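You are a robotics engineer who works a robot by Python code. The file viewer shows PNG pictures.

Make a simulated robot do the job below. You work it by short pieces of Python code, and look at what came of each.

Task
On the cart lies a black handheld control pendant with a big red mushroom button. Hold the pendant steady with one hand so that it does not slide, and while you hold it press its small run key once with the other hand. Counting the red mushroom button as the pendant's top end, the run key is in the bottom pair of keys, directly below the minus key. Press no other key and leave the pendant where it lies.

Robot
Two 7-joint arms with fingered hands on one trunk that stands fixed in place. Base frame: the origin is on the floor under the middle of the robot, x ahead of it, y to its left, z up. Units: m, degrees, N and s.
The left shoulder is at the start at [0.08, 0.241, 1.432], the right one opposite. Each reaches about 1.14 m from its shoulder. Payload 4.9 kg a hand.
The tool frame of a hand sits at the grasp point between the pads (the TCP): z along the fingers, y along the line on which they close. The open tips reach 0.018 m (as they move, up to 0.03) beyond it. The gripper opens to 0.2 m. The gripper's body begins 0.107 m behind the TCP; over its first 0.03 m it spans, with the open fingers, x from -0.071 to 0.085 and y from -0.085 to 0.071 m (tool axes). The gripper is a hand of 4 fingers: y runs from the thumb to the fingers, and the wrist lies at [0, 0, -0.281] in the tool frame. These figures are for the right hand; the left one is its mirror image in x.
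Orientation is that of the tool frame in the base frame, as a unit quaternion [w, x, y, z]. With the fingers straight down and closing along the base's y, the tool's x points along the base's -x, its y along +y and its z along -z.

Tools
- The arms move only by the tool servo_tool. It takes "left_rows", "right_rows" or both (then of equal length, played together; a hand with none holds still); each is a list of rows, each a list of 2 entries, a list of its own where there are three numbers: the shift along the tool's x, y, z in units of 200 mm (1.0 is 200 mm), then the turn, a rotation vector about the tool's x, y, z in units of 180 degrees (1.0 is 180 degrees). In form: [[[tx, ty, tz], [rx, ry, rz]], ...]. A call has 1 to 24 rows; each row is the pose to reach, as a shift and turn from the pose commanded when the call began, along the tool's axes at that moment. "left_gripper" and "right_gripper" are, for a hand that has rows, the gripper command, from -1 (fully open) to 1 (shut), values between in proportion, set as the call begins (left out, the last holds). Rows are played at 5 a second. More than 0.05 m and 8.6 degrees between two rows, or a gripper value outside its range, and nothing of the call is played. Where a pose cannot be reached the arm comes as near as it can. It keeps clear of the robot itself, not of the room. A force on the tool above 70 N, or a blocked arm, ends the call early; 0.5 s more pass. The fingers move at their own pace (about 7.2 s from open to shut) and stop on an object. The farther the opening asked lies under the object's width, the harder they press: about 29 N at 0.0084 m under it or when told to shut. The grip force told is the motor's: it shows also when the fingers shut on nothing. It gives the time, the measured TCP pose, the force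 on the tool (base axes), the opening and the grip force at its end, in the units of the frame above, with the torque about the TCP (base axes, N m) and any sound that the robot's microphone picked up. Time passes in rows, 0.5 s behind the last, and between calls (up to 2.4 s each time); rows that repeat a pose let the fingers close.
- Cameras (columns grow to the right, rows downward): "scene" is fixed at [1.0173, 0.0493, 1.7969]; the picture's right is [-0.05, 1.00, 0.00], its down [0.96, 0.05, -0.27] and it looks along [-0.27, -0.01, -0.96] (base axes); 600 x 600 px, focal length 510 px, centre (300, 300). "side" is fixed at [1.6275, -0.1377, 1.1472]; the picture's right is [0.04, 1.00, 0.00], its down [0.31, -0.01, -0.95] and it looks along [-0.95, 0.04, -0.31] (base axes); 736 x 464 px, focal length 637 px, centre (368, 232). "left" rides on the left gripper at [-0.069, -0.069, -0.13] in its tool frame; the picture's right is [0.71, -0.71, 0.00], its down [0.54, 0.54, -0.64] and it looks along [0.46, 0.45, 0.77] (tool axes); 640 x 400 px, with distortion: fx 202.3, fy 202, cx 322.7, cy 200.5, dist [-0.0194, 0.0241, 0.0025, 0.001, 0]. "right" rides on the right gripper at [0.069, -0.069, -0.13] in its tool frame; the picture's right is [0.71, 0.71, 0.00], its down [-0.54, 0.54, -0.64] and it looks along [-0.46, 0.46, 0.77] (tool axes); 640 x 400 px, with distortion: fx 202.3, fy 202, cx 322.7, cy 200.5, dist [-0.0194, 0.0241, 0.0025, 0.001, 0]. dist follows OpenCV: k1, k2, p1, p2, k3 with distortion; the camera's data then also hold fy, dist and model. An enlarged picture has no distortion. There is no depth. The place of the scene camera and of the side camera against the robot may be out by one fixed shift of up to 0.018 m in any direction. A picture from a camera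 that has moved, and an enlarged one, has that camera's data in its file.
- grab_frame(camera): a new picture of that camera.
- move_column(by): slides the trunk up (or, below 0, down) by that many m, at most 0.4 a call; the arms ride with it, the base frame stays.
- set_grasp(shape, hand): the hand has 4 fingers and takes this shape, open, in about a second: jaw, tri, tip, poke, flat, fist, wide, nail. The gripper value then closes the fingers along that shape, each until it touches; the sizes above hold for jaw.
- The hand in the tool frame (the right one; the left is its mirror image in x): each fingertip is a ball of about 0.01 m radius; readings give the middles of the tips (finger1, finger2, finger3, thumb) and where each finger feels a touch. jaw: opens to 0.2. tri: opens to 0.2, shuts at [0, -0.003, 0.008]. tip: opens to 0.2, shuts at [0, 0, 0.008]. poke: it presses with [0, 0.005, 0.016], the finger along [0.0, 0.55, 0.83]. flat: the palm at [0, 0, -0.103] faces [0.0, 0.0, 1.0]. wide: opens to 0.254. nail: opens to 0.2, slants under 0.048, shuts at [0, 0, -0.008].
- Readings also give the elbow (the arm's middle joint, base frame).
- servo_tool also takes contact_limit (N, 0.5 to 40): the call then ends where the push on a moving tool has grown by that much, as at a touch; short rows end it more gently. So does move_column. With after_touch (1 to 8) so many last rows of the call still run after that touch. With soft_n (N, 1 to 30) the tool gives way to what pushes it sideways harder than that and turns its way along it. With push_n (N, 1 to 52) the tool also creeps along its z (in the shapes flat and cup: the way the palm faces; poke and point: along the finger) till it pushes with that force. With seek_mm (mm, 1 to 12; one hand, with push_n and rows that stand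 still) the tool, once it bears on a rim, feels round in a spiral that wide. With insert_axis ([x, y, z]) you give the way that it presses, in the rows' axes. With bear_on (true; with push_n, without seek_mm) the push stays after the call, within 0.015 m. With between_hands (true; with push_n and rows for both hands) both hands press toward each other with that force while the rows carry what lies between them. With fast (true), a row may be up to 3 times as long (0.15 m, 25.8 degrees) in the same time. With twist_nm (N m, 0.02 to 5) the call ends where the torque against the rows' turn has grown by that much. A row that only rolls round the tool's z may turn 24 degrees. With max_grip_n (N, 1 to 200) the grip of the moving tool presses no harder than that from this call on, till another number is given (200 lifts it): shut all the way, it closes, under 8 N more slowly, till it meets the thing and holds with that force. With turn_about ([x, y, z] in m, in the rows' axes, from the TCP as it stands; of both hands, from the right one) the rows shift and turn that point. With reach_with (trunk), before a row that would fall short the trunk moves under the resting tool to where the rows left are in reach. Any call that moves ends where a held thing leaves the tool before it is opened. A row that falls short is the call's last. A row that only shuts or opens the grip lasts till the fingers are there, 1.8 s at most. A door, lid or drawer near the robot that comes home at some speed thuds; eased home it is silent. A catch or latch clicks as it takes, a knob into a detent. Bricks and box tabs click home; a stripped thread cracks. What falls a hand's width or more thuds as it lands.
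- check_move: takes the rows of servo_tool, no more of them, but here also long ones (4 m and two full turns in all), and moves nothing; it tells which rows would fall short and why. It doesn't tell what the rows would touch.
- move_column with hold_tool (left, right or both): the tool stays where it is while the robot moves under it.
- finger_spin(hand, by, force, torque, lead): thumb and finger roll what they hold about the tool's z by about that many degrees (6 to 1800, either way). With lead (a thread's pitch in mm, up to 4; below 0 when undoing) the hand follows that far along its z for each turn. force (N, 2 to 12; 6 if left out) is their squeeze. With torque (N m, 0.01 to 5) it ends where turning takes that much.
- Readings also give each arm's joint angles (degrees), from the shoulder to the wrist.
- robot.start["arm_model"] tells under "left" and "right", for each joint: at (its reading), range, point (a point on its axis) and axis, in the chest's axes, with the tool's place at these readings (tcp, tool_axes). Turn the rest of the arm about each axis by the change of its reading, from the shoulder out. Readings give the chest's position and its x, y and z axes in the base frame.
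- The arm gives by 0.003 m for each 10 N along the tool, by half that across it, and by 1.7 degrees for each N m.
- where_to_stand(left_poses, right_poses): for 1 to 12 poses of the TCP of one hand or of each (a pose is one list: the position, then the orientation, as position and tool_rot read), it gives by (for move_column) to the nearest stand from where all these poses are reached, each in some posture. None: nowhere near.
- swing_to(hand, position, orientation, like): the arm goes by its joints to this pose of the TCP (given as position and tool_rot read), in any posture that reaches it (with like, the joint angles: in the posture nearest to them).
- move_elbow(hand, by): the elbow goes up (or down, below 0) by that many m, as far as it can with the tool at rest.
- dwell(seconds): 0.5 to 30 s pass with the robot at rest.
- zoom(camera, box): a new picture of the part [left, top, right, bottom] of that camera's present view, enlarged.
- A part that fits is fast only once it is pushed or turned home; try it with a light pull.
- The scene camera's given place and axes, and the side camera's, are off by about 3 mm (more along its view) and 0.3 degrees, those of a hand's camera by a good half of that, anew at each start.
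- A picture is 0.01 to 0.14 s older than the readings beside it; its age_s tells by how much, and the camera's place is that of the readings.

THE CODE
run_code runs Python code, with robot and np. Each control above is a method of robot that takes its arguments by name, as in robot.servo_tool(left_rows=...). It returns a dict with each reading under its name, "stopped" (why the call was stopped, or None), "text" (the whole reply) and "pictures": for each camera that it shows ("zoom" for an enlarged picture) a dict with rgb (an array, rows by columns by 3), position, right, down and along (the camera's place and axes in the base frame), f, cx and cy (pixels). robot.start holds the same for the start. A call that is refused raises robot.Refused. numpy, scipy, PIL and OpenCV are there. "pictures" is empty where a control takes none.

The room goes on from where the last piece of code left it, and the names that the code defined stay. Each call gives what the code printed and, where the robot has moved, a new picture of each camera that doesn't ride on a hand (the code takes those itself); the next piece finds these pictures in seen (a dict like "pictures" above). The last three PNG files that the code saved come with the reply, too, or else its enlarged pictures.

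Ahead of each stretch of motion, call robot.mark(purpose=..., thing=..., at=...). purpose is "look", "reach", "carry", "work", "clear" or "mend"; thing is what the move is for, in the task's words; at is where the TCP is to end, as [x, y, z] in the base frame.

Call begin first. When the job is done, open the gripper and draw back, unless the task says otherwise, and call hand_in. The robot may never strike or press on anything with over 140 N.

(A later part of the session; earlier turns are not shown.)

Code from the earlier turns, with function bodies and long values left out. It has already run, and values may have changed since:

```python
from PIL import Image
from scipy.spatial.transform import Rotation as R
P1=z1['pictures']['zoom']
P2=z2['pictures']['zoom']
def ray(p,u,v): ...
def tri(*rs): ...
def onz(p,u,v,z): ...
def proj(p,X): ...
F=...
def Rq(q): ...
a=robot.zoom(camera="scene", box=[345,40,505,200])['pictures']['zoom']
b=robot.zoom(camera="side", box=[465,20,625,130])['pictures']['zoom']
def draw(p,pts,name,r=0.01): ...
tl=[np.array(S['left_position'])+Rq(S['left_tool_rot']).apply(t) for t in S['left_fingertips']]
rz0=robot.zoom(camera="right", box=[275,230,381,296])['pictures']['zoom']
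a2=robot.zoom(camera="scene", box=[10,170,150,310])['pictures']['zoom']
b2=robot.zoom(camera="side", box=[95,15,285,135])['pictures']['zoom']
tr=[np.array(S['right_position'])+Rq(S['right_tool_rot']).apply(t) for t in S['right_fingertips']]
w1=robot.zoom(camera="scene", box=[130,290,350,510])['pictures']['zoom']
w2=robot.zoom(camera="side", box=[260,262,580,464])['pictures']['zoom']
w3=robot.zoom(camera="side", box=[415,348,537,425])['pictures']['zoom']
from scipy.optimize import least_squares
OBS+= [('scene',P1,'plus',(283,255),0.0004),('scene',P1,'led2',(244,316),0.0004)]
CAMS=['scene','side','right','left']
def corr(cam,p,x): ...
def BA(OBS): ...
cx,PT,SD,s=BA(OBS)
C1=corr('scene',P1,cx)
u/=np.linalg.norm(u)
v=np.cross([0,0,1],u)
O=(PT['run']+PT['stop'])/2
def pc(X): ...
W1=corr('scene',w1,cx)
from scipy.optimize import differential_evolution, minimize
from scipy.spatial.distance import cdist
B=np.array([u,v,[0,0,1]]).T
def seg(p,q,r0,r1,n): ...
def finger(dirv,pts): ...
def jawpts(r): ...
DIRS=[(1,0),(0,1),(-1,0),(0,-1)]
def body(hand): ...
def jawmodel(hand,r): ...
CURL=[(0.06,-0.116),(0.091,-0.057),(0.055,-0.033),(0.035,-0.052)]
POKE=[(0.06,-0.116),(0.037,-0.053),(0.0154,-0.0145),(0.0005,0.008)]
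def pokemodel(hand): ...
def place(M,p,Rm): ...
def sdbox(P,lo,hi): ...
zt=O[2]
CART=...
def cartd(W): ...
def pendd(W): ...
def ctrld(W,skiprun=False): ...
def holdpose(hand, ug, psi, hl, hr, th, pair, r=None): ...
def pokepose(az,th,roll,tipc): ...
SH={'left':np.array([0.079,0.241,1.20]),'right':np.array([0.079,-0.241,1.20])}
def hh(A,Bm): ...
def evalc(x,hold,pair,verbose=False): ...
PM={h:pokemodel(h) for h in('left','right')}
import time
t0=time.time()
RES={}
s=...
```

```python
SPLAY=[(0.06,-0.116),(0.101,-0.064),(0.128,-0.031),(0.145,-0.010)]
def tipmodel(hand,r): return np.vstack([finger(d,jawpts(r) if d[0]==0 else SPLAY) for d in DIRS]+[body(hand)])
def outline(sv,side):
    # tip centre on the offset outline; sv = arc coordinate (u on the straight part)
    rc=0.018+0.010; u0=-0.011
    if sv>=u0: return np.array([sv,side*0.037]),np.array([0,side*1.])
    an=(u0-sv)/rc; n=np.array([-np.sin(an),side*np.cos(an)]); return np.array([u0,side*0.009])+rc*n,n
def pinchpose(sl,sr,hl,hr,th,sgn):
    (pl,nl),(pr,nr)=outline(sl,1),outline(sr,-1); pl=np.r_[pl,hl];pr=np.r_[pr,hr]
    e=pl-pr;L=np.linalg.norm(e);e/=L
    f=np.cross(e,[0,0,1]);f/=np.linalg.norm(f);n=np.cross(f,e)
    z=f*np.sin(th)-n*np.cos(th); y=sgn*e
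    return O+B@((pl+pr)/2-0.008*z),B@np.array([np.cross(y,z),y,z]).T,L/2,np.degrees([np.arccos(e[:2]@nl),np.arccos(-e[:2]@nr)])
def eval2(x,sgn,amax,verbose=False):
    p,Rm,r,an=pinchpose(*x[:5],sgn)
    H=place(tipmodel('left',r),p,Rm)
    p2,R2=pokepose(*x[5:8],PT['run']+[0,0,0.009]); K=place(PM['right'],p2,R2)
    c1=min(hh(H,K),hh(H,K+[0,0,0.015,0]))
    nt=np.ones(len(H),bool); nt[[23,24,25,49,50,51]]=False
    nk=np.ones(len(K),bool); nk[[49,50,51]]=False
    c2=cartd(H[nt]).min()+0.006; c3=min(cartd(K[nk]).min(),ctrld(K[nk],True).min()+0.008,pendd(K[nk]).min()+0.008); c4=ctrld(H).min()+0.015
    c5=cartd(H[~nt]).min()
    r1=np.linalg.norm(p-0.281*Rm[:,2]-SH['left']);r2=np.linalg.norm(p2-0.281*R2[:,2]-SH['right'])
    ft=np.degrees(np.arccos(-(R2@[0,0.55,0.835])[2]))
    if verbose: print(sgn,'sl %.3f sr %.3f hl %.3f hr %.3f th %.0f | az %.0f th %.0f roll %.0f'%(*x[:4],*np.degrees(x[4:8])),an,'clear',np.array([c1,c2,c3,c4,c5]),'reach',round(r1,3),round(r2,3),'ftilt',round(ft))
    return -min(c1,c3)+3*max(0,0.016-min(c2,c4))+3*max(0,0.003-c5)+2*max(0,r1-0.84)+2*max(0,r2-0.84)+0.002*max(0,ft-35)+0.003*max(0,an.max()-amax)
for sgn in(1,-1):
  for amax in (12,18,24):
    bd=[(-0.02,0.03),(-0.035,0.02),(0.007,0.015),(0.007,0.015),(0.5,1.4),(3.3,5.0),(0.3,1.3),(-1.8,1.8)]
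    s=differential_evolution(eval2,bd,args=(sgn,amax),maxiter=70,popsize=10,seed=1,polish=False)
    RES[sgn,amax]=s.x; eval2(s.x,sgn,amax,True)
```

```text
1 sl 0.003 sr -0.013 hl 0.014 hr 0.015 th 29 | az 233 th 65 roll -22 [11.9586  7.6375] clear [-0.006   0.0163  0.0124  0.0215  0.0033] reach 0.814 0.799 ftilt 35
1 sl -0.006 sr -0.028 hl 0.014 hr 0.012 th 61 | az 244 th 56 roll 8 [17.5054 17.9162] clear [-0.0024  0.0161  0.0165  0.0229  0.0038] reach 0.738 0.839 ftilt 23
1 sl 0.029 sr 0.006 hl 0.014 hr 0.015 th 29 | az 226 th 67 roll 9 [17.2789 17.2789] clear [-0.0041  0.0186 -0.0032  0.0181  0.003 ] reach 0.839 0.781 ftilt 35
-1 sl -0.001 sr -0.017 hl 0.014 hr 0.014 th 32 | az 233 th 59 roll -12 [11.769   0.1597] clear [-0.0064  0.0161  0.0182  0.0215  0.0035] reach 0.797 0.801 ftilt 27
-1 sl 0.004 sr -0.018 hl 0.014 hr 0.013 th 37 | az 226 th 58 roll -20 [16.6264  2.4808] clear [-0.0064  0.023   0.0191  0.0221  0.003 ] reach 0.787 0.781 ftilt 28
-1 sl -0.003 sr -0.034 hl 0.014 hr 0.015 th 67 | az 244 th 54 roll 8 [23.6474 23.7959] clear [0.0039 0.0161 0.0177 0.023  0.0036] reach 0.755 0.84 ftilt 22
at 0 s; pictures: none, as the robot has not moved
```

```python
def finger(dirv,pts):
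    d=np.array([dirv[0],dirv[1],0.]); P=[d*r+np.array([0,0,z]) for r,z in pts]
    return np.vstack([seg(P[0],P[1],0.015,0.015,6),seg(P[1],P[2],0.014,0.014,5)[1:],seg(P[2],P[3],0.014,0.0105,4)[1:]])
PM={h:pokemodel(h) for h in('left','right')}
JM={h:jawmodel(h,0.11) for h in('left','right')}
def presspose(az,th,roll,tipc,shape):
    p,Rm=pokepose(az,th,roll,tipc)
    if shape=='jaw': p=tipc-Rm@np.array([0,-0.11,0.008])
    return p,Rm
def eval3(x,hold,hs,ps,verbose=False,ftmax=55):
    poke='left' if hold=='right' else 'right'
    if hs=='tip':
        p,Rm,r,an=pinchpose(x[0]-0.037*np.tan(x[1]),x[0]+0.037*np.tan(x[1]),x[2],x[3],x[4],1); H=place(tipmodel(hold,r),p,Rm)
    else:
        p,Rm,r=holdpose(hold,*x[:5],hs); H=place(jawmodel(hold,r),p,Rm)
    p2,R2=presspose(*x[5:8],PT['run']+[0,0,0.009],ps); K=place((PM if ps=='poke' else JM)[poke],p2,R2)
    c1=min(hh(H,K),hh(H,K+[0,0,0.012,0]))
    nt=np.ones(len(H),bool); nt[[23,24,25,49,50,51]]=False
    if hs!='tip': nt[[10,11,12,36,37,38]]=False
    nk=np.ones(len(K),bool); nk[[49,50,51]]=False
    c2=cartd(H[nt]).min()+0.004; c3=min(cartd(K[nk]).min(),ctrld(K[nk],True).min()+0.02,pendd(K[nk]).min()+0.02); c4=ctrld(H).min()+0.008
    c5=cartd(H[~nt]).min()
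    r1=np.linalg.norm(p-0.281*Rm[:,2]-SH[hold]);r2=np.linalg.norm(p2-0.281*R2[:,2]-SH[poke])
    ft=np.degrees(np.arccos(-(R2@([0,0.55,0.835] if ps=='poke' else [0,0,1]))[2]))
    if verbose: print(hold,hs,ps,'u %.3f psi %.0f hl %.3f hr %.3f th %.0f | az %.0f th %.0f roll %.0f'%(x[0],np.degrees(x[1]),x[2],x[3],*np.degrees(x[4:8])),'clear',np.array([c1,c2,c3,c4,c5]),'reach',round(r1,3),round(r2,3),'ftilt',round(ft))
    return -min(c1,c3)+3*max(0,0.014-min(c2,c4))+3*max(0,0.003-c5)+2*max(0,r1-0.84)+2*max(0,r2-0.84)+0.002*max(0,ft-ftmax)
t0=time.time()
for hold in('right','left'):
  for hs in[(1,-1),'tip']:
    for ps in('poke','jaw'):
        bd=[(-0.008,0.09),(-0.28,0.28),(0.007,0.015),(0.007,0.015),(0.45,1.25),(1.6,3.3) if hold=='right' else (3.0,4.7),(0.3,1.6),(-1.8,1.8)]
        s=differential_evolution(eval3,bd,args=(hold,hs,ps),maxiter=70,popsize=10,seed=2,polish=False)
        RES[hold,hs,ps]=s.x; eval3(s.x,hold,hs,ps,True)
print(time.time()-t0)
```

```text
right (1, -1) poke u -0.008 psi 16 hl 0.014 hr 0.008 th 51 | az 133 th 81 roll 16 clear [-0.0001  0.0215  0.0018  0.0173  0.0039] reach 0.769 0.795 ftilt 49
right (1, -1) jaw u -0.008 psi 15 hl 0.014 hr 0.008 th 56 | az 152 th 36 roll 51 clear [0.0097 0.0186 0.0312 0.0174 0.003 ] reach 0.759 0.776 ftilt 36
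right tip poke u 0.005 psi -16 hl 0.015 hr 0.007 th 53 | az 127 th 31 roll -18 clear [-0.0353  0.014   0.0268  0.014   0.0041] reach 0.835 0.838 ftilt 10
right tip jaw u 0.002 psi -14 hl 0.015 hr 0.008 th 37 | az 140 th 54 roll 52 clear [-0.0027  0.0144  0.0322  0.014   0.0044] reach 0.839 0.806 ftilt 54
left (1, -1) poke u 0.001 psi -15 hl 0.014 hr 0.015 th 64 | az 244 th 54 roll -77 clear [-0.0085  0.0141  0.0164  0.0142  0.0031] reach 0.754 0.84 ftilt 54
left (1, -1) jaw u -0.008 psi 7 hl 0.015 hr 0.015 th 27 | az 188 th 55 roll 70 clear [0.006  0.0287 0.0062 0.0143 0.0042] reach 0.839 0.764 ftilt 55
left tip poke u -0.007 psi -13 hl 0.015 hr 0.014 th 36 | az 225 th 69 roll -29 clear [-0.0046  0.0157 -0.0022  0.0149  0.0044] reach 0.785 0.777 ftilt 42
left tip jaw u -0.008 psi -16 hl 0.013 hr 0.009 th 57 | az 205 th 35 roll -89 clear [0.0085 0.014  0.0174 0.0157 0.003 ] reach 0.745 0.826 ftilt 35
47.88943409919739
at 0 s; pictures: none, as the robot has not moved
```

```python
import os;print(os.cpu_count())
def body(hand):
    s=1 if hand=='right' else -1
    L=[[0,0,-0.148,0.045]]+[[0.044*d[0],0.044*d[1],-0.135,0.027] for d in DIRS]+[[0.03*a_,0.03*b_,-0.135,0.027] for a_ in(1,-1) for b_ in(1,-1)]
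    L+=[[s*0.073,-0.073,-0.14,0.02],[s*0.055,-0.055,-0.155,0.014]]
    return np.vstack([L,seg([0,0,-0.17],[0,0,-0.281],0.038,0.05,5)])
PM={h:pokemodel(h) for h in('left','right')}
JM={h:jawmodel(h,0.11) for h in('left','right')}
SH={'left':np.array([0.079,0.241,1.13]),'right':np.array([0.079,-0.241,1.13])}
NAMES=[f+str(i) for f in('f1_','f2_','f3_','th_') for i in range(13)]+['core']+['lobe']*8+['cam','camarm']+['wrist']*5
def build(x,hold,hs,ps):
    poke='left' if hold=='right' else 'right'
    if hs=='tip':
        p,Rm,r,an=pinchpose(x[0]-0.037*np.tan(x[1]),x[0]+0.037*np.tan(x[1]),x[2],x[3],x[4],1); H=place(tipmodel(hold,r),p,Rm)
    else:
        p,Rm,r=holdpose(hold,*x[:5],hs); H=place(jawmodel(hold,r),p,Rm)
    p2,R2=presspose(*x[5:8],PT['run']+[0,0,0.009],ps); K=place((PM if ps=='poke' else JM)[poke],p2,R2)
    return poke,p,Rm,r,H,p2,R2,K
def smin(a_,k=1500): m=a_.min(); return m-np.log(np.exp(-k*(a_-m)).sum())/k
SC=np.array([0.02,0.2,0.005,0.005,0.2,0.2,0.2,0.3,0.01])
def cons(y,hold,hs,ps,ftmax,verbose=False):
    x=y*SC
    poke,p,Rm,r,H,p2,R2,K=build(x,hold,hs,ps)
    D=cdist(H[:,:3],K[:,:3]+[0,0,0.003])-H[:,3:4]-K[:,3][None]
    nt=np.ones(len(H),bool); nt[[23,24,25,49,50,51]]=False
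    if hs!='tip': nt[[10,11,12,36,37,38]]=False
    nk=np.ones(len(K),bool); nk[39:52]=False
    c1=smin(D);c2=smin(cartd(H[nt]));c3=smin(np.r_[cartd(K[nk]),ctrld(K[nk]),pendd(K[nk])]);c4=smin(ctrld(H));c5=smin(cartd(H[~nt]))
    r1=np.linalg.norm(p-0.281*Rm[:,2]-SH[hold]);r2=np.linalg.norm(p2-0.281*R2[:,2]-SH[poke])
    ft=np.degrees(np.arccos(-(R2@([0,0.55,0.835] if ps=='poke' else [0,0,1]))[2]))
    if verbose:
        i,j=np.unravel_index(D.argmin(),D.shape)
        print(hold,hs,ps,'u %.3f psi %.0f hl %.3f hr %.3f th %.0f | az %.0f th %.0f roll %.0f'%(x[0],np.degrees(x[1]),x[2],x[3],*np.degrees(x[4:8])),np.array([D.min(),c2,c3,c4,c5]),NAMES[i],NAMES[j],'reach',round(r1,3),round(r2,3),'ft',round(ft))
    return 100*np.array([c1-x[8],c2-0.012,c3-0.012,c4-0.006,c5-0.003,0.845-r1,0.845-r2,(ftmax-ft)*0.001])
def solve(hold,hs,ps,ftmax,ur,psim=0.33,n=6):
    bd=np.array([ur,(-psim,psim),(0.005,0.017),(0.005,0.017),(0.4,1.3),(1.5,3.3) if hold=='right' else (3.0,4.8),(0.3,1.6),(-2.2,2.2),(-0.1,0.1)])/SC[:,None]
    rng=np.random.default_rng(0);best=None
    for k in range(n):
        y0=bd[:,0]+rng.random(9)*(bd[:,1]-bd[:,0]);y0[8]=-3
        s=minimize(lambda y:-y[8],y0,jac=lambda y:-np.eye(9)[8],bounds=bd,constraints={'type':'ineq','fun':cons,'args':(hold,hs,ps,ftmax)},method='SLSQP',options={'maxiter':40,'ftol':1e-3})
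        if cons(s.x,hold,hs,ps,ftmax).min()>-0.1 and(best is None or s.x[8]>best[8]): best=s.x
    if best is not None: cons(best,hold,hs,ps,ftmax,True); RES[hold,hs,ps,ur]=best*SC
t0=time.time()
for hold,hs in(('right',(1,-1)),('right','tip'),('left','tip')):
    for ps in('poke','jaw'):
        for ur in[(-0.006,0.03),(0.04,0.088)]: solve(hold,hs,ps,50,ur)
print(time.time()-t0)
```

```text
2
right (1, -1) poke u -0.004 psi 19 hl 0.017 hr 0.005 th 59 | az 110 th 52 roll -32 [-0.0125  0.012   0.012   0.009   0.0065] core f1_5 reach 0.731 0.845 ft 28
right (1, -1) poke u 0.088 psi 13 hl 0.017 hr 0.014 th 48 | az 132 th 66 roll 21 [-0.0021  0.0211  0.012   0.006   0.003 ] f1_1 th_7 reach 0.845 0.763 ft 36
right (1, -1) jaw u -0.006 psi 19 hl 0.014 hr 0.005 th 58 | az 159 th 34 roll 47 [0.0135 0.012  0.012  0.0103 0.003 ] f1_9 th_10 reach 0.733 0.746 ft 34
right (1, -1) jaw u 0.080 psi 3 hl 0.017 hr 0.005 th 45 | az 160 th 50 roll 73 [0.012  0.0218 0.0574 0.0074 0.003 ] f1_2 th_8 reach 0.845 0.737 ft 50
right tip poke u -0.006 psi -13 hl 0.017 hr 0.005 th 43 | az 111 th 70 roll 7 [-0.0118  0.012   0.012   0.006   0.0059] lobe lobe reach 0.802 0.845 ft 37
right tip jaw u -0.006 psi -19 hl 0.015 hr 0.011 th 56 | az 154 th 35 roll 113 [0.009  0.012  0.0772 0.0074 0.0043] f2_10 th_12 reach 0.83 0.845 ft 35
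left tip poke u -0.006 psi -19 hl 0.014 hr 0.011 th 56 | az 237 th 31 roll -83 [0.0023 0.012  0.016  0.0074 0.0039] cam lobe reach 0.735 0.845 ft 42
left tip jaw u 0.001 psi -19 hl 0.014 hr 0.017 th 35 | az 246 th 27 roll 45 [0.007  0.0192 0.012  0.006  0.003 ] f2_9 th_12 reach 0.799 0.774 ft 27
26.378182888031006
at 0 s; pictures: none, as the robot has not moved
```

```python
robot.mark(purpose="reach",thing="run key",at=[0.992,0.022,0.825])
r=robot.set_grasp(shape="poke",hand="right");print(r['text'])
a3=robot.zoom(camera="scene", box=[0,130,150,280])['pictures']['zoom']
b3=robot.zoom(camera="side", box=[85,0,295,132])['pictures']['zoom']
tr3=[np.array(r['right_position'])+Rq(r['right_tool_rot']).apply(t) for t in r['right_fingertips']]
draw(corr('scene',a3,cx),tr3,'a.png');draw(corr('side',b3,cx),tr3,'b.png')
Image.fromarray(robot.grab_frame(camera='right')['pictures']['right']['rgb']).save('c.png')
```

```text
time: 1.6
left_position: [0.4372, 0.2389, 1.019]
left_tool_rot: [-0.001, -0.001, 1.0, 0.001]
left_ft_force: [0.2, -0.4, 0.3]
left_torque: [0.02, 0.03, -0.02]
left_finger_gap: 0.2
left_grasp_force: 0.0
left_shape: jaw
left_fingertips: [[-0.1104, 0.0003, 0.0074], [0.0002, 0.1103, 0.0083], [0.1104, -0.0001, 0.0083], [0.0, -0.1103, 0.0081]]
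left_joint angles: [106.2, -50.6, -83.3, 139.8, -57.9, -115.2, 29.0]
left_elbow: [0.2125, -0.074, 1.1466]
right_position: [0.6931, -0.3528, 1.0494]
right_tool_rot: [-0.001, 0.0, 1.0, 0.001]
right_ft_force: [-0.4, -0.5, -0.5]
right_torque: [0.03, -0.03, 0.01]
right_finger_gap: 0.0
right_grasp_force: 0.0
right_shape: poke
right_fingertips: [[0.0325, -0.0002, -0.0352], [0.0, 0.033, -0.0352], [-0.0332, -0.0005, -0.0372], [0.0002, 0.0008, 0.007]]
right_joint angles: [51.7, 53.0, -64.1, 98.3, 52.8, -115.5, -61.0]
right_elbow: [0.3396, -0.5081, 1.1766]
trunk travel left (down, up): [-0.45, 0.39]
chest position: [0.0045, -0.0022, 1.4328]
chest axes: [[1.0, 0.0, -0.0038], [0.0, 1.0, 0.0019], [0.0038, -0.0019, 1.0]]
at 2 s; pictures: scene, side, a.png, b.png, c.png
```

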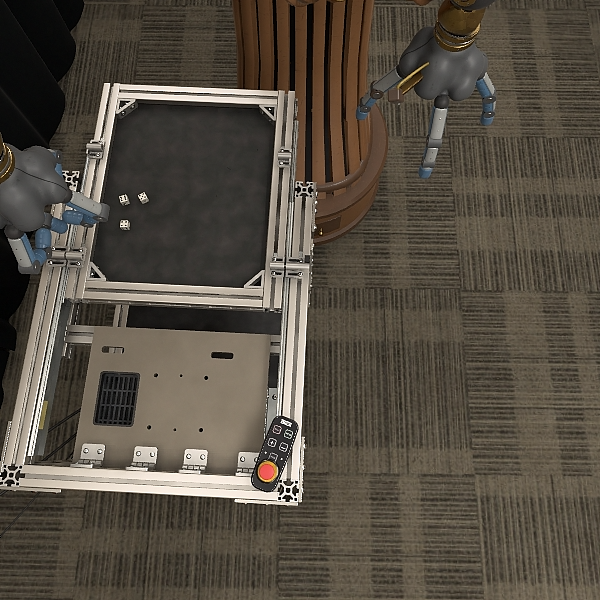

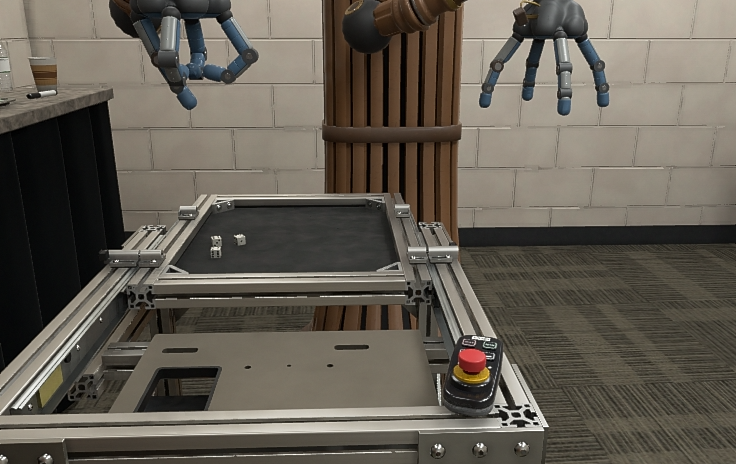

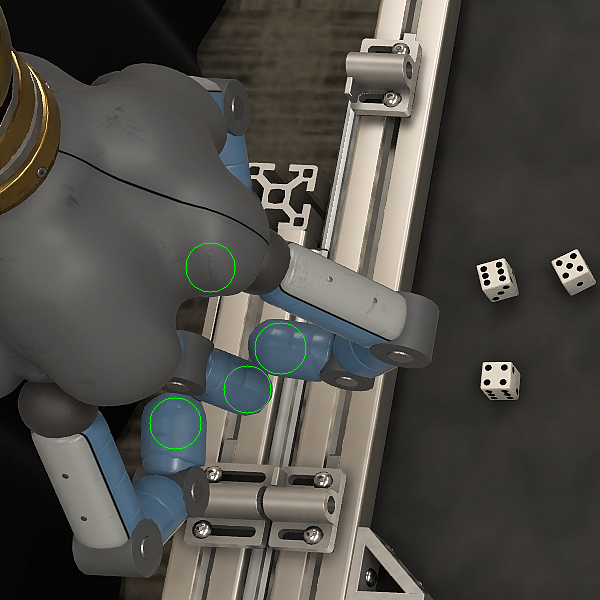

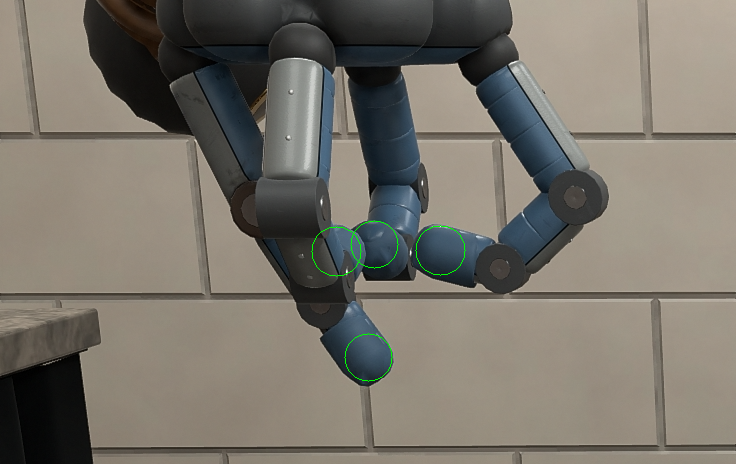

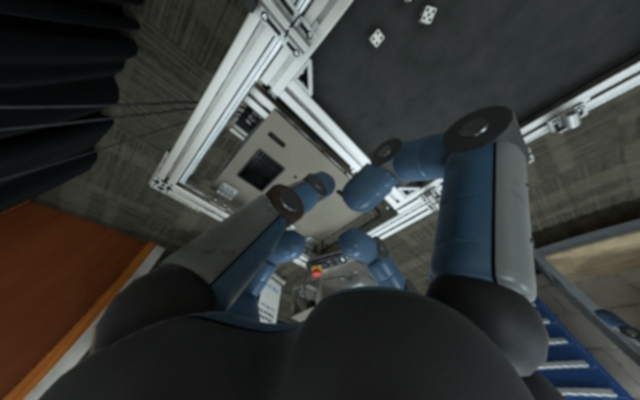

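```python
CURL=[(0.06,-0.116),(0.092,-0.058),(0.0595,-0.0275),(0.033,-0.0352)]
POKE=[(0.06,-0.116),(0.039,-0.054),(0.016,-0.015),(-0.0008,0.007)]
PM={h:pokemodel(h) for h in('left','right')}
TIPC=np.array([0.0002,0.0008,0.007])
def pokepose(az,th,roll,tipc):
    d=np.array([np.cos(az)*np.sin(th),np.sin(az)*np.sin(th),np.cos(th)]);z=-d
    y=np.array([np.cos(az)*np.cos(th),np.sin(az)*np.cos(th),-np.sin(th)])
    Rm=np.array([np.cross(y,z),y,z]).T@R.from_rotvec([0,0,roll]).as_matrix()
    return tipc-Rm@TIPC,Rm
SC4=np.array([0.01,0.01,0.005,0.005,0.2,0.2,0.2,0.3,0.01])
def cons4(y,sgn,amax,ftmax,verbose=False):
    x=y*SC4
    p,Rm,r,an=pinchpose(*x[:5],sgn);H=place(tipmodel('left',r),p,Rm)
    p2,R2=pokepose(*x[5:8],PT['run']+[0,0,0.009]); K=place(PM['right'],p2,R2)
    D=cdist(H[:,:3],K[:,:3]+[0,0,0.002])-H[:,3:4]-K[:,3][None]
    D[np.ix_([22,23,24,25,48,49,50,51],[50,51])]+=0.012
    nt=np.ones(len(H),bool); nt[[23,24,25,49,50,51]]=False
    nk=np.ones(len(K),bool); nk[39:52]=False
    c1=smin(D);c2=smin(cartd(H[nt]));c3=smin(np.r_[cartd(K[nk]),ctrld(K[nk]),pendd(K[nk])]);c4=smin(ctrld(H));c5=smin(cartd(H[~nt]))
    r1=np.linalg.norm(p-0.281*Rm[:,2]-SH['left']);r2=np.linalg.norm(p2-0.281*R2[:,2]-SH['right'])
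    ft=np.degrees(np.arccos(-(R2@[0,0.55,0.835])[2]))
    if verbose:
        i,j=np.unravel_index(D.argmin(),D.shape)
        print(sgn,'sl %.3f sr %.3f hl %.3f hr %.3f th %.0f | az %.0f th %.0f roll %.0f'%(*x[:4],*np.degrees(x[4:8])),an.round(),np.array([D.min(),c2,c3,c4,c5]),NAMES[i],NAMES[j],'reach',round(r1,3),round(r2,3),'ft',round(ft))
    return 100*np.r_[c1-x[8],c2-0.010,c3-0.008,c4-0.006,c5-0.003,0.845-r1,0.845-r2,(ftmax-ft)*0.001,(amax-an)*0.001]
def solve4(sgn,amax,ftmax,thr,n=8):
    bd=np.array([(-0.02,0.09),(-0.04,0.09),(0.005,0.017),(0.005,0.017),thr,(3.0,4.8),(0.3,1.6),(-2.2,2.2),(-0.1,0.1)])/SC4[:,None]
    rng=np.random.default_rng(0);best=None
    for k in range(n):
        y0=bd[:,0]+rng.random(9)*(bd[:,1]-bd[:,0]);y0[8]=-3
        if k<n-2:y0[0]=0
        y0[1]=y0[0]-2
        s=minimize(lambda y:-y[8],y0,jac=lambda y:-np.eye(9)[8],bounds=bd,constraints={'type':'ineq','fun':cons4,'args':(sgn,amax,ftmax)},method='SLSQP',options={'maxiter':50,'ftol':1e-3})
        if cons4(s.x,sgn,amax,ftmax).min()>-0.1 and(best is None or s.x[8]>best[8]): best=s.x
    if best is not None: cons4(best,sgn,amax,ftmax,True); RES[sgn,amax,thr]=best*SC4
t0=time.time()
for sgn in(1,-1):
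    for amax in(18,26):
        for thr in[(0.3,0.8),(0.8,1.5)]: solve4(sgn,amax,55,thr)
print(time.time()-t0)
```

```text
1 sl -0.005 sr -0.028 hl 0.017 hr 0.011 th 46 | az 244 th 39 roll 91 [18. 18.] [-0.0032  0.0156  0.0133  0.0069  0.003 ] f3_5 f3_1 reach 0.737 0.845 ft 50
1 sl -0.007 sr -0.026 hl 0.014 hr 0.011 th 54 | az 237 th 31 roll -86 [15. 16.] [0.0027 0.0121 0.008  0.0078 0.003 ] f3_9 lobe reach 0.72 0.845 ft 43
1 sl -0.003 sr -0.036 hl 0.017 hr 0.013 th 46 | az 240 th 34 roll 93 [25. 26.] [-0.0013  0.0182  0.0149  0.0071  0.003 ] lobe f2_3 reach 0.75 0.845 ft 47
1 sl -0.013 sr -0.030 hl 0.014 hr 0.012 th 55 | az 234 th 30 roll 74 [17. 26.] [0.001  0.01   0.0191 0.0086 0.003 ] f3_5 f3_1 reach 0.712 0.845 ft 37
-1 sl 0.002 sr -0.022 hl 0.014 hr 0.010 th 46 | az 241 th 35 roll -80 [18.  5.] [-0.0023  0.015   0.008   0.0072  0.003 ] f2_10 f3_9 reach 0.747 0.845 ft 42
-1 sl 0.001 sr -0.021 hl 0.014 hr 0.007 th 52 | az 234 th 33 roll -96 [17.  6.] [0.0038 0.01   0.008  0.0072 0.003 ] f1_5 f1_1 reach 0.73 0.835 ft 48
-1 sl -0.014 sr -0.029 hl 0.017 hr 0.011 th 46 | az 241 th 35 roll 81 [18. 26.] [-0.0018  0.0147  0.016   0.0081  0.003 ] f1_4 f3_1 reach 0.726 0.845 ft 43
-1 sl 0.000 sr -0.020 hl 0.014 hr 0.008 th 53 | az 234 th 33 roll -97 [16.  5.] [0.0037 0.01   0.008  0.0071 0.003 ] f1_5 f1_1 reach 0.726 0.835 ft 49
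15.72272539138794
at 2 s; pictures: none, as the robot has not moved
```

```python
CART=[([0.5,0.0,0.70],[1.113,0.050,zt]),([0.995,0.0,0.70],[1.113,0.056,zt]),([1.066,-0.55,0.70],[1.118,0.055,zt]),([0.33,-0.5,0.74],[0.745,0.0,zt]),([0.78,-0.45,0.70],[1.07,0.0,0.7255]),([0.64,-0.04,0.78],[0.70,0.06,0.81]),([1.025,-0.4,0.70],[1.07,-0.025,0.736]),([1.055,-0.4,0.70],[1.07,-0.025,0.746])]
def edgepose(azf,tilt,roll,r,ut=0.044,vt=-0.0205,ht=0.0306):
    z=np.array([np.cos(azf)*np.cos(tilt),np.sin(azf)*np.cos(tilt),-np.sin(tilt)])
    lf=np.array([-np.sin(azf),np.cos(azf),0]);up=np.cross(z,lf)
    x=(lf+up)/np.sqrt(2)
    Rm=np.array([x,np.cross(z,x),z]).T@R.from_rotvec([0,0,roll]).as_matrix()
    return O+B@[ut,vt,ht]-Rm@[r,0,0.008],Rm
def thumbgap(p,Rm,r): 
    W=place(seg([0,-r,0.008],[0,-r,-0.019],0.0103,0.0103,14),p,Rm); d=pendd(W); return d.min(),W[d.argmin(),:3]
from scipy.optimize import brentq
SH={'left':np.array([0.079,0.241,1.19]),'right':np.array([0.079,-0.241,1.19])}
p2,R2=pokepose(*np.radians([122,47,0]),PT['run']+[0,0,0.009]);K=place(PM['left'],p2,R2)
for azf in(35,42,50):
  for tilt in(8,14):
    for roll in(0,):
        A=np.radians([azf,tilt,roll])
        rr=brentq(lambda r:thumbgap(*edgepose(*A,r),r)[0],0.022,0.04)
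        p,Rm=edgepose(*A,rr);H=place(jawmodel('right',rr),p,Rm)
        cd=cartd(H)
        print(azf,tilt,roll,'r %.4f'%rr,'thumb',pc(thumbgap(p,Rm,rr)[1]),'f2',pc(H[25,:3]),'pend f2,f3',pendd(H[[25,38]]),'cart %.3f'%cd.min(),NAMES[cd.argmin()],'ctrl %.4f'%ctrld(H).min(),'hh %.3f'%hh(H,K),'wrist',p-0.281*Rm[:,2],'%.3f'%np.linalg.norm(p-0.281*Rm[:,2]-SH['right']))
nk=np.ones(len(K),bool); nk[39:52]=False
p,Rm=edgepose(*np.radians([45,10,0]),0.029);H=place(jawmodel('right',0.029),p,Rm)
for az in(120,130,140):
  for th in(40,48):
    for roll in(-25,0,25):
        p2,R2=pokepose(*np.radians([az,th,roll]),PT['run']+[0,0,0.009]);K=place(PM['left'],p2,R2)
        print(az,th,roll,'hh %.3f cart %.3f pend %.3f'%(hh(H,K),cartd(K[nk]).min(),pendd(K[nk]).min()),'reach %.3f'%np.linalg.norm(p2-0.281*R2[:,2]-SH['left']),'f',R2@[0,0.55,0.835])
```

```text
35 8 0 r 0.0291 thumb [ 0.0406 -0.0251 -0.0101] f2 [ 0.077  -0.045   0.0306] pend f2,f3 [0.0119 0.0156] cart 0.012 th_12 ctrl 0.0020 hh 0.032 wrist [ 0.7984 -0.2022  0.8368] 0.802
35 14 0 r 0.0290 thumb [ 0.0381 -0.0285 -0.0092] f2 [ 0.077  -0.0449  0.0306] pend f2,f3 [0.0119 0.0182] cart 0.015 th_12 ctrl 0.0026 hh 0.033 wrist [ 0.8014 -0.2001  0.867 ] 0.792
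42 8 0 r 0.0291 thumb [ 0.0412 -0.0255 -0.0101] f2 [ 0.0797 -0.0408  0.0306] pend f2,f3 [0.0085 0.0123] cart 0.009 f3_12 ctrl 0.0027 hh 0.033 wrist [ 0.8224 -0.2283  0.8368] 0.823
42 14 0 r 0.0288 thumb [ 0.0391 -0.0291 -0.0089] f2 [ 0.0794 -0.0406  0.0306] pend f2,f3 [0.0084 0.0147] cart 0.012 f3_12 ctrl 0.0032 hh 0.033 wrist [ 0.825  -0.2257  0.8671] 0.813
50 8 0 r 0.0290 thumb [ 0.0419 -0.0258 -0.01  ] f2 [ 0.0821 -0.0356  0.0306] pend f2,f3 [0.0048 0.0082] cart 0.004 f3_12 ctrl 0.0032 hh 0.033 wrist [ 0.8533 -0.2542  0.8369] 0.851
50 14 0 r 0.0286 thumb [ 0.0404 -0.0296 -0.0087] f2 [ 0.0817 -0.0354  0.0306] pend f2,f3 [0.0046 0.0105] cart 0.007 f3_12 ctrl 0.0032 hh 0.033 wrist [ 0.8555 -0.2512  0.8672] 0.841
120 40 -25 hh 0.022 cart 0.015 pend 0.021 reach 0.837 f [-0.1239 -0.2503 -0.9601]
120 40 0 hh 0.033 cart 0.025 pend 0.021 reach 0.836 f [ 0.0577 -0.0999 -0.9932]
120 40 25 hh 0.033 cart 0.028 pend 0.028 reach 0.836 f [ 0.2787 -0.0179 -0.9601]
120 48 -25 hh 0.027 cart 0.007 pend 0.017 reach 0.827 f [-0.0578 -0.3648 -0.9292]
120 48 0 hh 0.033 cart 0.019 pend 0.018 reach 0.826 f [ 0.1263 -0.2187 -0.9675]
120 48 25 hh 0.033 cart 0.022 pend 0.025 reach 0.826 f [ 0.3448 -0.1323 -0.9292]
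130 40 -25 hh 0.013 cart 0.011 pend 0.022 reach 0.812 f [-0.0785 -0.2681 -0.9601]
130 40 0 hh 0.030 cart 0.019 pend 0.020 reach 0.812 f [ 0.0742 -0.0884 -0.9932]
130 40 25 hh 0.033 cart 0.028 pend 0.025 reach 0.812 f [ 0.2776  0.0308 -0.9601]
130 48 -25 hh 0.018 cart 0.002 pend 0.018 reach 0.798 f [ 0.0064 -0.3693 -0.9292]
130 48 0 hh 0.033 cart 0.013 pend 0.016 reach 0.798 f [ 0.1623 -0.1934 -0.9675]
130 48 25 hh 0.033 cart 0.022 pend 0.021 reach 0.798 f [ 0.3625 -0.0704 -0.9292]
140 40 -25 hh 0.004 cart 0.010 pend 0.023 reach 0.792 f [-0.0308 -0.2776 -0.9601]
140 40 0 hh 0.019 cart 0.013 pend 0.020 reach 0.792 f [ 0.0884 -0.0742 -0.9932]
140 40 25 hh 0.033 cart 0.028 pend 0.022 reach 0.792 f [ 0.2681  0.0785 -0.9601]
140 48 -25 hh 0.009 cart 0.001 pend 0.019 reach 0.775 f [ 0.0704 -0.3625 -0.9292]
140 48 0 hh 0.023 cart 0.006 pend 0.016 reach 0.774 f [ 0.1934 -0.1623 -0.9675]
140 48 25 hh 0.033 cart 0.022 pend 0.019 reach 0.774 f [ 0.3693 -0.0064 -0.9292]
at 2 s; pictures: none, as the robot has not moved
```

```python
def q_of(Rm): x,y,z,w=R.from_matrix(Rm).as_quat(); return [w,x,y,z]
CMD={h:(np.array(r[h+'_position']),Rq(r[h+'_tool_rot']).as_matrix()) for h in('left','right')}
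def row(h,p,Rm):
    p0,R0=CMD[h]; return [list(map(float,R0.T@(p-p0)/0.2)),list(map(float,R.from_matrix(R0.T@Rm).as_rotvec()/np.pi))]
def path(h,p,Rm,n,ease=True):
    p0,R0=CMD[h];rv=R.from_matrix(R0.T@Rm).as_rotvec();out=[]
    for i in range(1,n+1):
        s=i/n; s=s*s*(3-2*s) if ease else s
        out.append((p0+(p-p0)*s,R0@R.from_rotvec(rv*s).as_matrix()))
    return out
def rows(h,P): return [row(h,*x) for x in P]
for roll in(-6,0,6):
    A=np.radians([36,10,roll]);rr=brentq(lambda r:thumbgap(*edgepose(*A,r,0.0435,-0.0195),r)[0],0.022,0.04)
    p,Rm=edgepose(*A,rr,0.0435,-0.0195);H=place(jawmodel('right',rr),p,Rm);H2=place(jawmodel('right',0.036),p,Rm)
    print(roll,rr,pc(thumbgap(p,Rm,rr)[1]),cartd(H).min(),NAMES[cartd(H).argmin()],cartd(H2).min(),NAMES[cartd(H2).argmin()],ctrld(H).min())
A=np.radians([36,10,0]);pG,RG=edgepose(*A,0.029,0.0435,-0.0195)
fw=np.array([np.cos(A[0]),np.sin(A[0]),0])
pK,RK=pokepose(*np.radians([128,42,14]),PT['run']+[0,0,0.0103])
DZ=0.24
preR=pG-0.045*fw+[0,0,0.008]; preL=pK+0.05*np.array([np.cos(np.radians(128)),np.sin(np.radians(128)),0])+[0,0,0.05]
print(pG,preR,pK,preL)
PR=path('right',preR+[0,0,DZ],RG,24);PL=path('left',preL+[0,0,DZ],RK,24)
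print('turn',np.linalg.norm(rows('right',PR)[-1][1])*180,np.linalg.norm(rows('left',PL)[-1][1])*180)
print('hh',min(hh(place(jawmodel('right',max(0.04,0.11-0.1/7.2*0.2*i)),*PR[i]),place(PM['left'],*PL[i])) for i in range(24)))
print('cart',cartd(place(jawmodel('right',0.04),preR,RG)).min(),cartd(place(PM['left'],preL,RK)).min())
c=robot.check_move(left_rows=rows('left',PL),right_rows=rows('right',PR));print(c['text'])
c=robot.where_to_stand(left_poses=[list(map(float,np.r_[pK,q_of(RK)]))],right_poses=[list(map(float,np.r_[pG,q_of(RG)]))]);print(c['text'])
c=robot.check_move(left_rows=rows('left',PL[1::2]+[(pK+[0,0,DZ+0.02],RK),(pK+[0,0,DZ-0.004],RK)]),right_rows=rows('right',PR[1::2]+[(pG+[0,0,DZ],RG)]*2));print(c['text'])
```

```text
-6 0.028945102286209556 [ 0.0429 -0.0277 -0.0095] 0.010920257179042945 f3_12 0.008321336684256006 f3_12 0.0015214983074842824
0 0.029228530392218458 [ 0.0393 -0.0253 -0.0101] 0.012207588407016688 th_12 0.00882260833431252 th_12 0.001521498307484286
6 0.02978997212749291 [ 0.0333 -0.0262 -0.0099] 0.00870238995493189 th_12 0.005196885618790796 th_12 0.0015214983074842928
[ 1.0261 -0.0418  0.7982] [ 0.9896 -0.0683  0.8062] [0.9892 0.0279 0.8249] [0.9584 0.0673 0.8749]
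turn 120.25178316298512 48.18349243926136
hh 0.08082922462273585
cart 0.021664544387389087 0.07350093419408883
left hand would fall short: row 3, 4, 5, 6, 7, 8, 9, 10, 11, 12, 13, 14, 15, 16, 17, 18, 19, 20, 21, 22, 23, 24 (row 3: joint 1, 6 at its end (1 is at the shoulder); short by 0.014 m and 1.0 degrees; another posture of the arm reaches the last pose; with reach_with the robot looks for a place from which the rows are in reach)
left fingertips at the last pose, as now bent (base frame): [[1.055, 0.114, 1.129], [0.931, 0.142, 1.039], [0.862, 0.014, 1.093], [0.986, -0.015, 1.183]]
right fingertips at the last pose, as now bent (base frame): [[0.949, -0.067, 1.076], [0.976, -0.104, 1.077], [0.969, -0.109, 1.031], [0.994, -0.063, 1.047]]
by: -0.4
left hand would fall short: row 2, 3, 4, 5, 6, 7, 8, 9, 10, 11, 12, 13, 14 (row 2: joint 1, 6 at its end (1 is at the shoulder); short by 0.031 m and 3.0 degrees; another posture of the arm reaches the last pose; with reach_with the robot looks for a place from which the rows are in reach)
left fingertips at the last pose, as now bent (base frame): [[1.085, 0.074, 1.075], [0.962, 0.103, 0.986], [0.893, -0.026, 1.039], [1.017, -0.055, 1.129]]
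right fingertips at the last pose, as now bent (base frame): [[0.986, -0.04, 1.068], [1.013, -0.077, 1.069], [1.006, -0.083, 1.023], [1.031, -0.037, 1.039]]
at 2 s; pictures: scene, side
```

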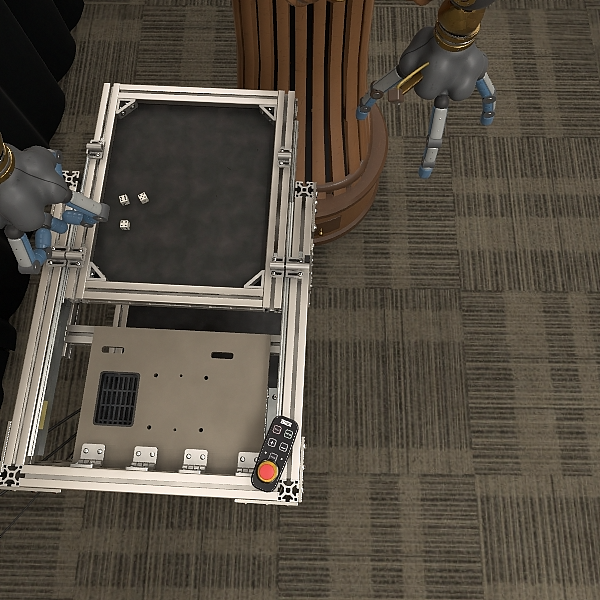

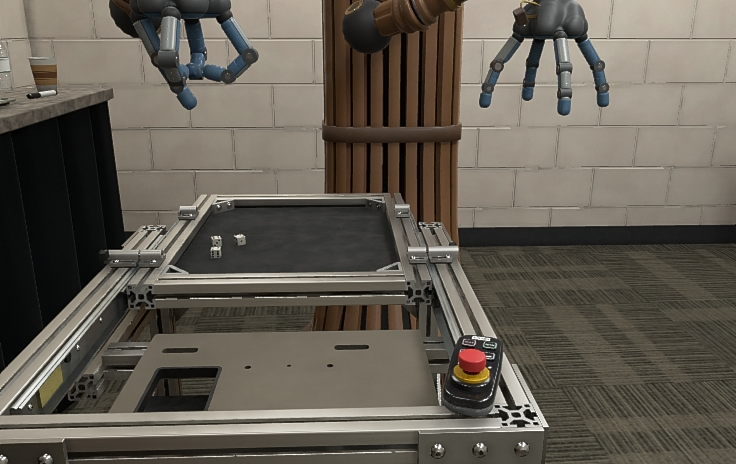

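```python
AM=robot.start['arm_model']
CH=np.array(r['chest position']);CA=np.array(r['chest axes']).T
def fk(h,q,ch=None):
    m=AM[h];T=np.eye(4);pts=[]
    for i in range(7):
        pt=np.array(m['point'][i]);ax=np.array(m['axis'][i]);ax/=np.linalg.norm(ax)
        pts.append(T[:3,:3]@pt+T[:3,3])
        Ri=R.from_rotvec(ax*np.radians(q[i]-m['at'][i])).as_matrix();Ti=np.eye(4);Ti[:3,:3]=Ri;Ti[:3,3]=pt-Ri@pt;T=T@Ti
    ch=CH if ch is None else ch
    return ch+CA@(T[:3,:3]@m['tcp']+T[:3,3]),CA@T[:3,:3]@np.array(m['tool_axes']).T,[ch+CA@p for p in pts]
def ik(h,p,Rm,q0,w=0.0002,ch=None,mg=5):
    rg=np.array(AM[h]['range'])
    def f(q):
        a_,b_,_=fk(h,q,ch);return np.r_[(a_-p)*10,R.from_matrix(Rm.T@b_).as_rotvec()*3,w*(q-q0)]
    s=least_squares(f,np.clip(q0,rg[:,0]+mg+.1,rg[:,1]-mg-.1),bounds=(rg[:,0]+mg,rg[:,1]-mg));return s.x,np.abs(s.fun[:6]).max()
qL0=np.array(r['left_joint angles']);qR0=np.array(r['right_joint angles'])
print(fk('left',qL0)[0])
for q0 in(qL0,np.array([90,20,-60,60,-60,-60,20.]),np.array([80,60,-40,55,-70,-50,20.]),np.array([70,70,-40,55,30,-50,-30.])):
    q,e=ik('left',preL+[0,0,DZ],RK,q0);print(q.round(),e,fk('left',q)[2][3])
q,e=ik('right',pG+[0,0,DZ],RG,qR0);print(q.round(),e,fk('right',q)[2][3])
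qL1,e=ik('left',preL+[0,0,DZ],RK,qL0)
for s_ in np.linspace(0,1,9):
    p,Rm,pts=fk('left',qL0+(qL1-qL0)*s_);print(p,Rm[:,2],pts[3])
```

```text
[0.4308 0.2419 1.021 ]
[102. -56. -90. 111. -16. -64.  90.] 1.689255515036061 [ 0.1968 -0.1136  1.1845]
[  3.  51. -11.  64.  38. -83. 126.] 8.090454387033077e-05 [0.4536 0.2567 1.1857]
[ -7.  51.   9.  64.  25. -88. 118.] 7.520258442309449e-05 [0.4518 0.2037 1.1853]
[  9.  53. -21.  64.  44. -80. 129.] 0.00012180513502920988 [0.4555 0.2843 1.1918]
[ 12.  41. -31.  55.  83. -26. -20.] 6.992313105012763e-05 [ 0.3963 -0.2835  1.118 ]
[0.4308 0.2419 1.021 ] [ 0.0026 -0.0003 -1.    ] [ 0.214  -0.0759  1.1453]
[0.4839 0.231  1.0145] [ 0.1127  0.0186 -0.9935] [ 0.2122 -0.0809  1.15  ]
[0.5375 0.2121 1.0121] [ 0.2285  0.0169 -0.9734] [ 0.2103 -0.0858  1.1548]
[0.5899 0.1859 1.0141] [ 0.3445 -0.0038 -0.9388] [ 0.2083 -0.0906  1.1597]
[0.6396 0.1534 1.0207] [ 0.4554 -0.0401 -0.8894] [ 0.2062 -0.0954  1.1645]
[0.6851 0.116  1.0317] [ 0.5574 -0.0879 -0.8256] [ 0.204  -0.1     1.1695]
[0.7256 0.075  1.0469] [ 0.6473 -0.1423 -0.7488] [ 0.2017 -0.1047  1.1744]
[0.7605 0.0321 1.0656] [ 0.7236 -0.1983 -0.6612] [ 0.1993 -0.1092  1.1795]
[ 0.7895 -0.0112  1.0871] [ 0.7857 -0.2509 -0.5656] [ 0.1968 -0.1136  1.1845]
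at 2 s; pictures: none, as the robot has not moved
```

```python
for q0 in([3,51,-11,64,38,-83,126.],[25,62,-50,64,65,-72,135.]):
    qL1,e=ik('left',preL+[0,0,DZ],RK,np.array(q0));print(qL1.round(),e)
    PLj=[]
    for i in range(1,25):
        s_=i/24; p,Rm,pts=fk('left',qL0+(qL1-qL0)*s_);PLj.append((p+(1-s_)*(CMD['left'][0]-fk('left',qL0)[0]),Rm))
        if i%4==0:print(p,Rm[:,2],pts[3])
    print(robot.check_move(left_rows=rows('left',PLj))['text'])
```

```text
[  4.  51. -11.  64.  38. -83. 126.] 5.220678866990625e-07
[0.437  0.2465 0.8924] [-0.0563  0.1156 -0.9917] [0.1145 0.0046 1.0531]
[0.4581 0.2958 0.7944] [-0.048   0.1834 -0.9819] [0.0797 0.1284 0.9983]
[0.5376 0.357  0.7583] [ 0.0264  0.1832 -0.9828] [0.1219 0.2498 0.986 ]
[0.682 0.366 0.799] [ 0.1669  0.0801 -0.9828] [0.2248 0.3246 1.0164]
[0.8476 0.2706 0.9192] [ 0.3321 -0.1619 -0.9293] [0.3505 0.327  1.0855]
[0.9584 0.0673 1.1149] [ 0.412  -0.5273 -0.7432] [0.4537 0.2575 1.1858]
left hand would fall short: row 13 (row 13: joint 1 at its end (1 is at the shoulder); short by 0.028 m and 2.0 degrees; another posture of the arm reaches the last pose; with reach_with the robot looks for a place from which the rows are in reach)
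left fingertips at the last pose, as now bent (base frame): [[1.055, 0.114, 1.129], [0.931, 0.142, 1.039], [0.862, 0.014, 1.093], [0.986, -0.015, 1.183]]
[ 22.  60. -51.  64.  63. -69. 138.] 5.334899231803788e-06
[0.4912 0.2342 0.9157] [ 0.0864  0.1087 -0.9904] [0.1279 0.0129 1.0495]
[0.54   0.2349 0.8227] [ 0.1614  0.0946 -0.9824] [0.0983 0.1423 0.9954]
[0.6055 0.2523 0.7741] [ 0.2089  0.0172 -0.9778] [0.1371 0.2734 0.9888]
[0.7114 0.2561 0.7981] [ 0.2618 -0.1032 -0.9596] [0.233  0.3674 1.0303]
[0.846  0.2016 0.9107] [ 0.3401 -0.2818 -0.8972] [0.3553 0.3979 1.1153]
[0.9584 0.0673 1.1149] [ 0.412  -0.5273 -0.7432] [0.4642 0.3598 1.2346]
left hand would fall short: row 13, 14, 15, 16, 17, 18, 19, 20, 21, 22, 23, 24 (row 13: joint 1 at its end (1 is at the shoulder); short by 0.019 m and 2.0 degrees; another posture of the arm reaches the last pose; with reach_with the robot looks for a place from which the rows are in reach)
left fingertips at the last pose, as now bent (base frame): [[1.055, 0.114, 1.129], [0.931, 0.142, 1.039], [0.862, 0.014, 1.093], [0.986, -0.015, 1.183]]
at 2 s; pictures: scene, side
```

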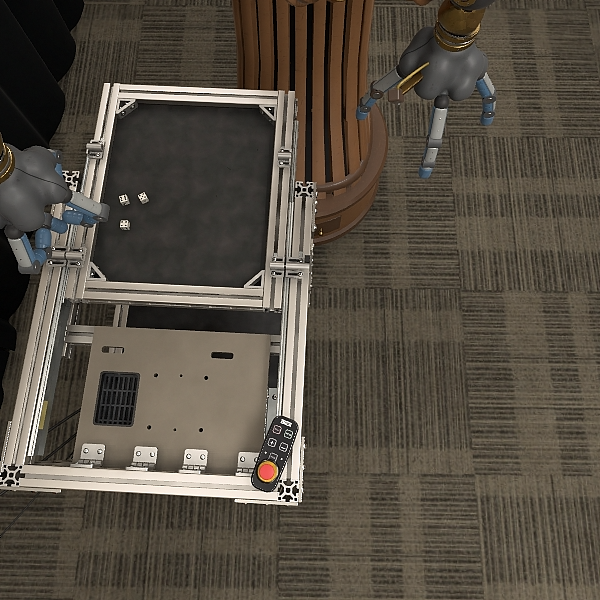

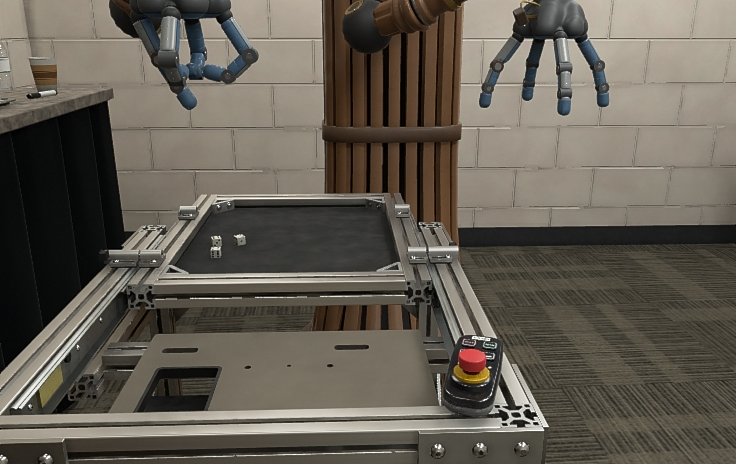

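```python
def bez(h,p,Rm,c1,Rc,n=24):
    p0,R0=CMD[h];r1=R.from_matrix(R0.T@Rc).as_rotvec();r2=R.from_matrix(R0.T@Rm).as_rotvec()
    ts=np.linspace(0,1,400)[:,None]
    Pp=(1-ts)**2*p0+2*ts*(1-ts)*np.array(c1)+ts**2*p;Rv=2*ts*(1-ts)*r1+ts**2*r2
    L=np.r_[0,np.cumsum(np.hypot(np.linalg.norm(np.diff(Pp,axis=0),axis=1)/0.05,np.linalg.norm(np.diff(Rv,axis=0),axis=1)/0.15))]
    out=[]
    for i in range(1,n+1):
        s=i/n;s=0.5*s+0.5*s*s*(3-2*s);t=np.interp(s*L[-1],L,ts[:,0])
        out.append(((1-t)**2*p0+2*t*(1-t)*np.array(c1)+t*t*p,R0@R.from_rotvec(2*t*(1-t)*r1+t*t*r2).as_matrix()))
    return out
CAND={}
for c1 in([0.5,0.3,0.98],[0.52,0.3,0.9],[0.52,0.4,0.92],[0.55,0.35,0.8]):
  for tl_ in(35,55):
    Rc=R.from_rotvec([0,-np.radians(tl_),0]).as_matrix()@CMD['left'][1]
    P=bez('left',preL+[0,0,DZ],RK,c1,Rc);CAND[tuple(c1),tl_]=P
    print(c1,tl_,round(min(p[2] for p,_ in P),3),robot.check_move(left_rows=rows('left',P))['text'].split('\n')[0][:230])
```

```text
[0.5, 0.3, 0.98] 35 1.01 left hand would fall short: row 7, 8, 9, 10, 11, 12, 13, 14, 15, 16, 17, 18, 19, 20, 21, 22, 23, 24 (row 7: joint 1, 6 at its end (1 is at the shoulder); short by 0.018 m and 2.0 degrees; another posture of the arm reaches the las
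[0.5, 0.3, 0.98] 55 1.01 left hand would fall short: row 11, 12, 13, 14, 15, 16, 17, 18, 19, 20, 21, 22, 23, 24 (row 11: joint 1 at its end (1 is at the shoulder); short by 0.024 m and 2.0 degrees; another posture of the arm reaches the last pose; with re
[0.52, 0.3, 0.9] 35 0.977 left hand would fall short: row 9, 10, 11, 12, 13, 14, 15, 16, 17, 18, 19, 20, 21, 22, 23, 24 (row 9: joint 1 at its end (1 is at the shoulder); short by 0.032 m and 3.0 degrees; another posture of the arm reaches the last pose; w
[0.52, 0.3, 0.9] 55 0.977 left hand would fall short: row 11, 12, 13, 14, 15, 16, 17, 18, 19, 20, 21, 22, 23, 24 (row 11: joint 1 at its end (1 is at the shoulder); short by 0.004 m and 0.0 degrees; another posture of the arm reaches the last pose; with re
[0.52, 0.4, 0.92] 35 0.986 left hand would fall short: row 5, 6, 7, 8, 9, 10, 11, 12, 13, 14, 15, 16, 17, 18, 19, 20 (row 5: joint 1, 6 at its end (1 is at the shoulder); short by 0.023 m and 3.0 degrees; another posture of the arm reaches the last pose; wi
[0.52, 0.4, 0.92] 55 0.986 every row is in reach
[0.55, 0.35, 0.8] 35 0.929 left hand would fall short: row 9, 10, 11, 12, 13, 14, 15, 16, 17 (row 9: joint 1 at its end (1 is at the shoulder); short by 0.016 m and 2.0 degrees; another posture of the arm reaches the last pose; with reach_with the robot loo
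[0.55, 0.35, 0.8] 55 0.929 left hand would fall short: row 12, 13 (row 12: joint 1 at its end (1 is at the shoulder); short by 0.037 m and 3.0 degrees; another posture of the arm reaches the last pose; with reach_with the robot looks for a place from which
at 2 s; pictures: scene, side
```

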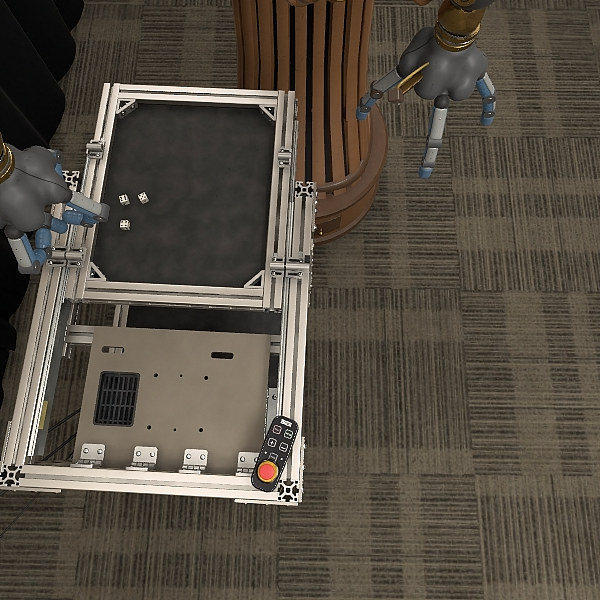

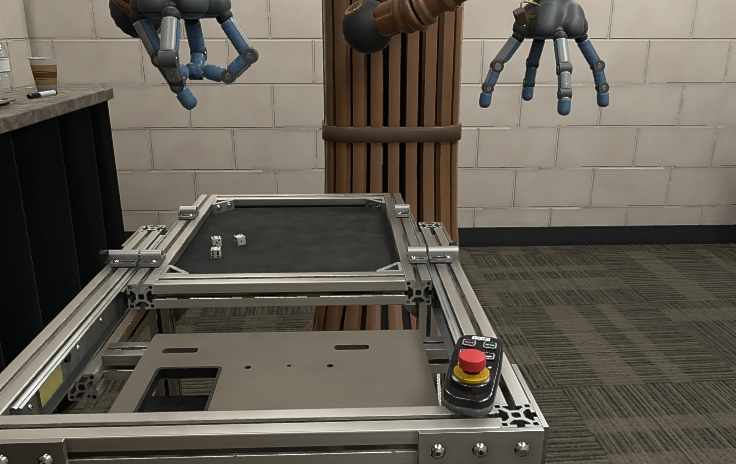

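```python
Rc=R.from_rotvec([0,-np.radians(58),0]).as_matrix()@CMD['left'][1]
PL=bez('left',preL+[0,0,DZ],RK,[0.51,0.41,0.905],Rc)
c=robot.check_move(left_rows=rows('left',PL),right_rows=rows('right',PR));print(c['text'].split('\n')[0])
def gcmd(gap): return 1-2*gap/0.2
if c['text'].startswith('every row'):
    robot.mark(purpose="reach",thing="control pendant",at=[float(x) for x in pG])
    robot.set_grasp(shape="poke",hand="left");robot.set_grasp(shape="jaw",hand="right")
    r=robot.servo_tool(left_rows=rows('left',PL),right_rows=rows('right',PR),right_gripper=gcmd(0.056));print(r['text'])
    CMD['left']=PL[-1];CMD['right']=PR[-1]
```

```text
left hand would fall short: row 11 (row 11: joint 1 at its end (1 is at the shoulder); short by 0.028 m and 2.0 degrees; another posture of the arm reaches the last pose; with reach_with the robot looks for a place from which the rows are in reach)
at 2 s; pictures: scene, side
```

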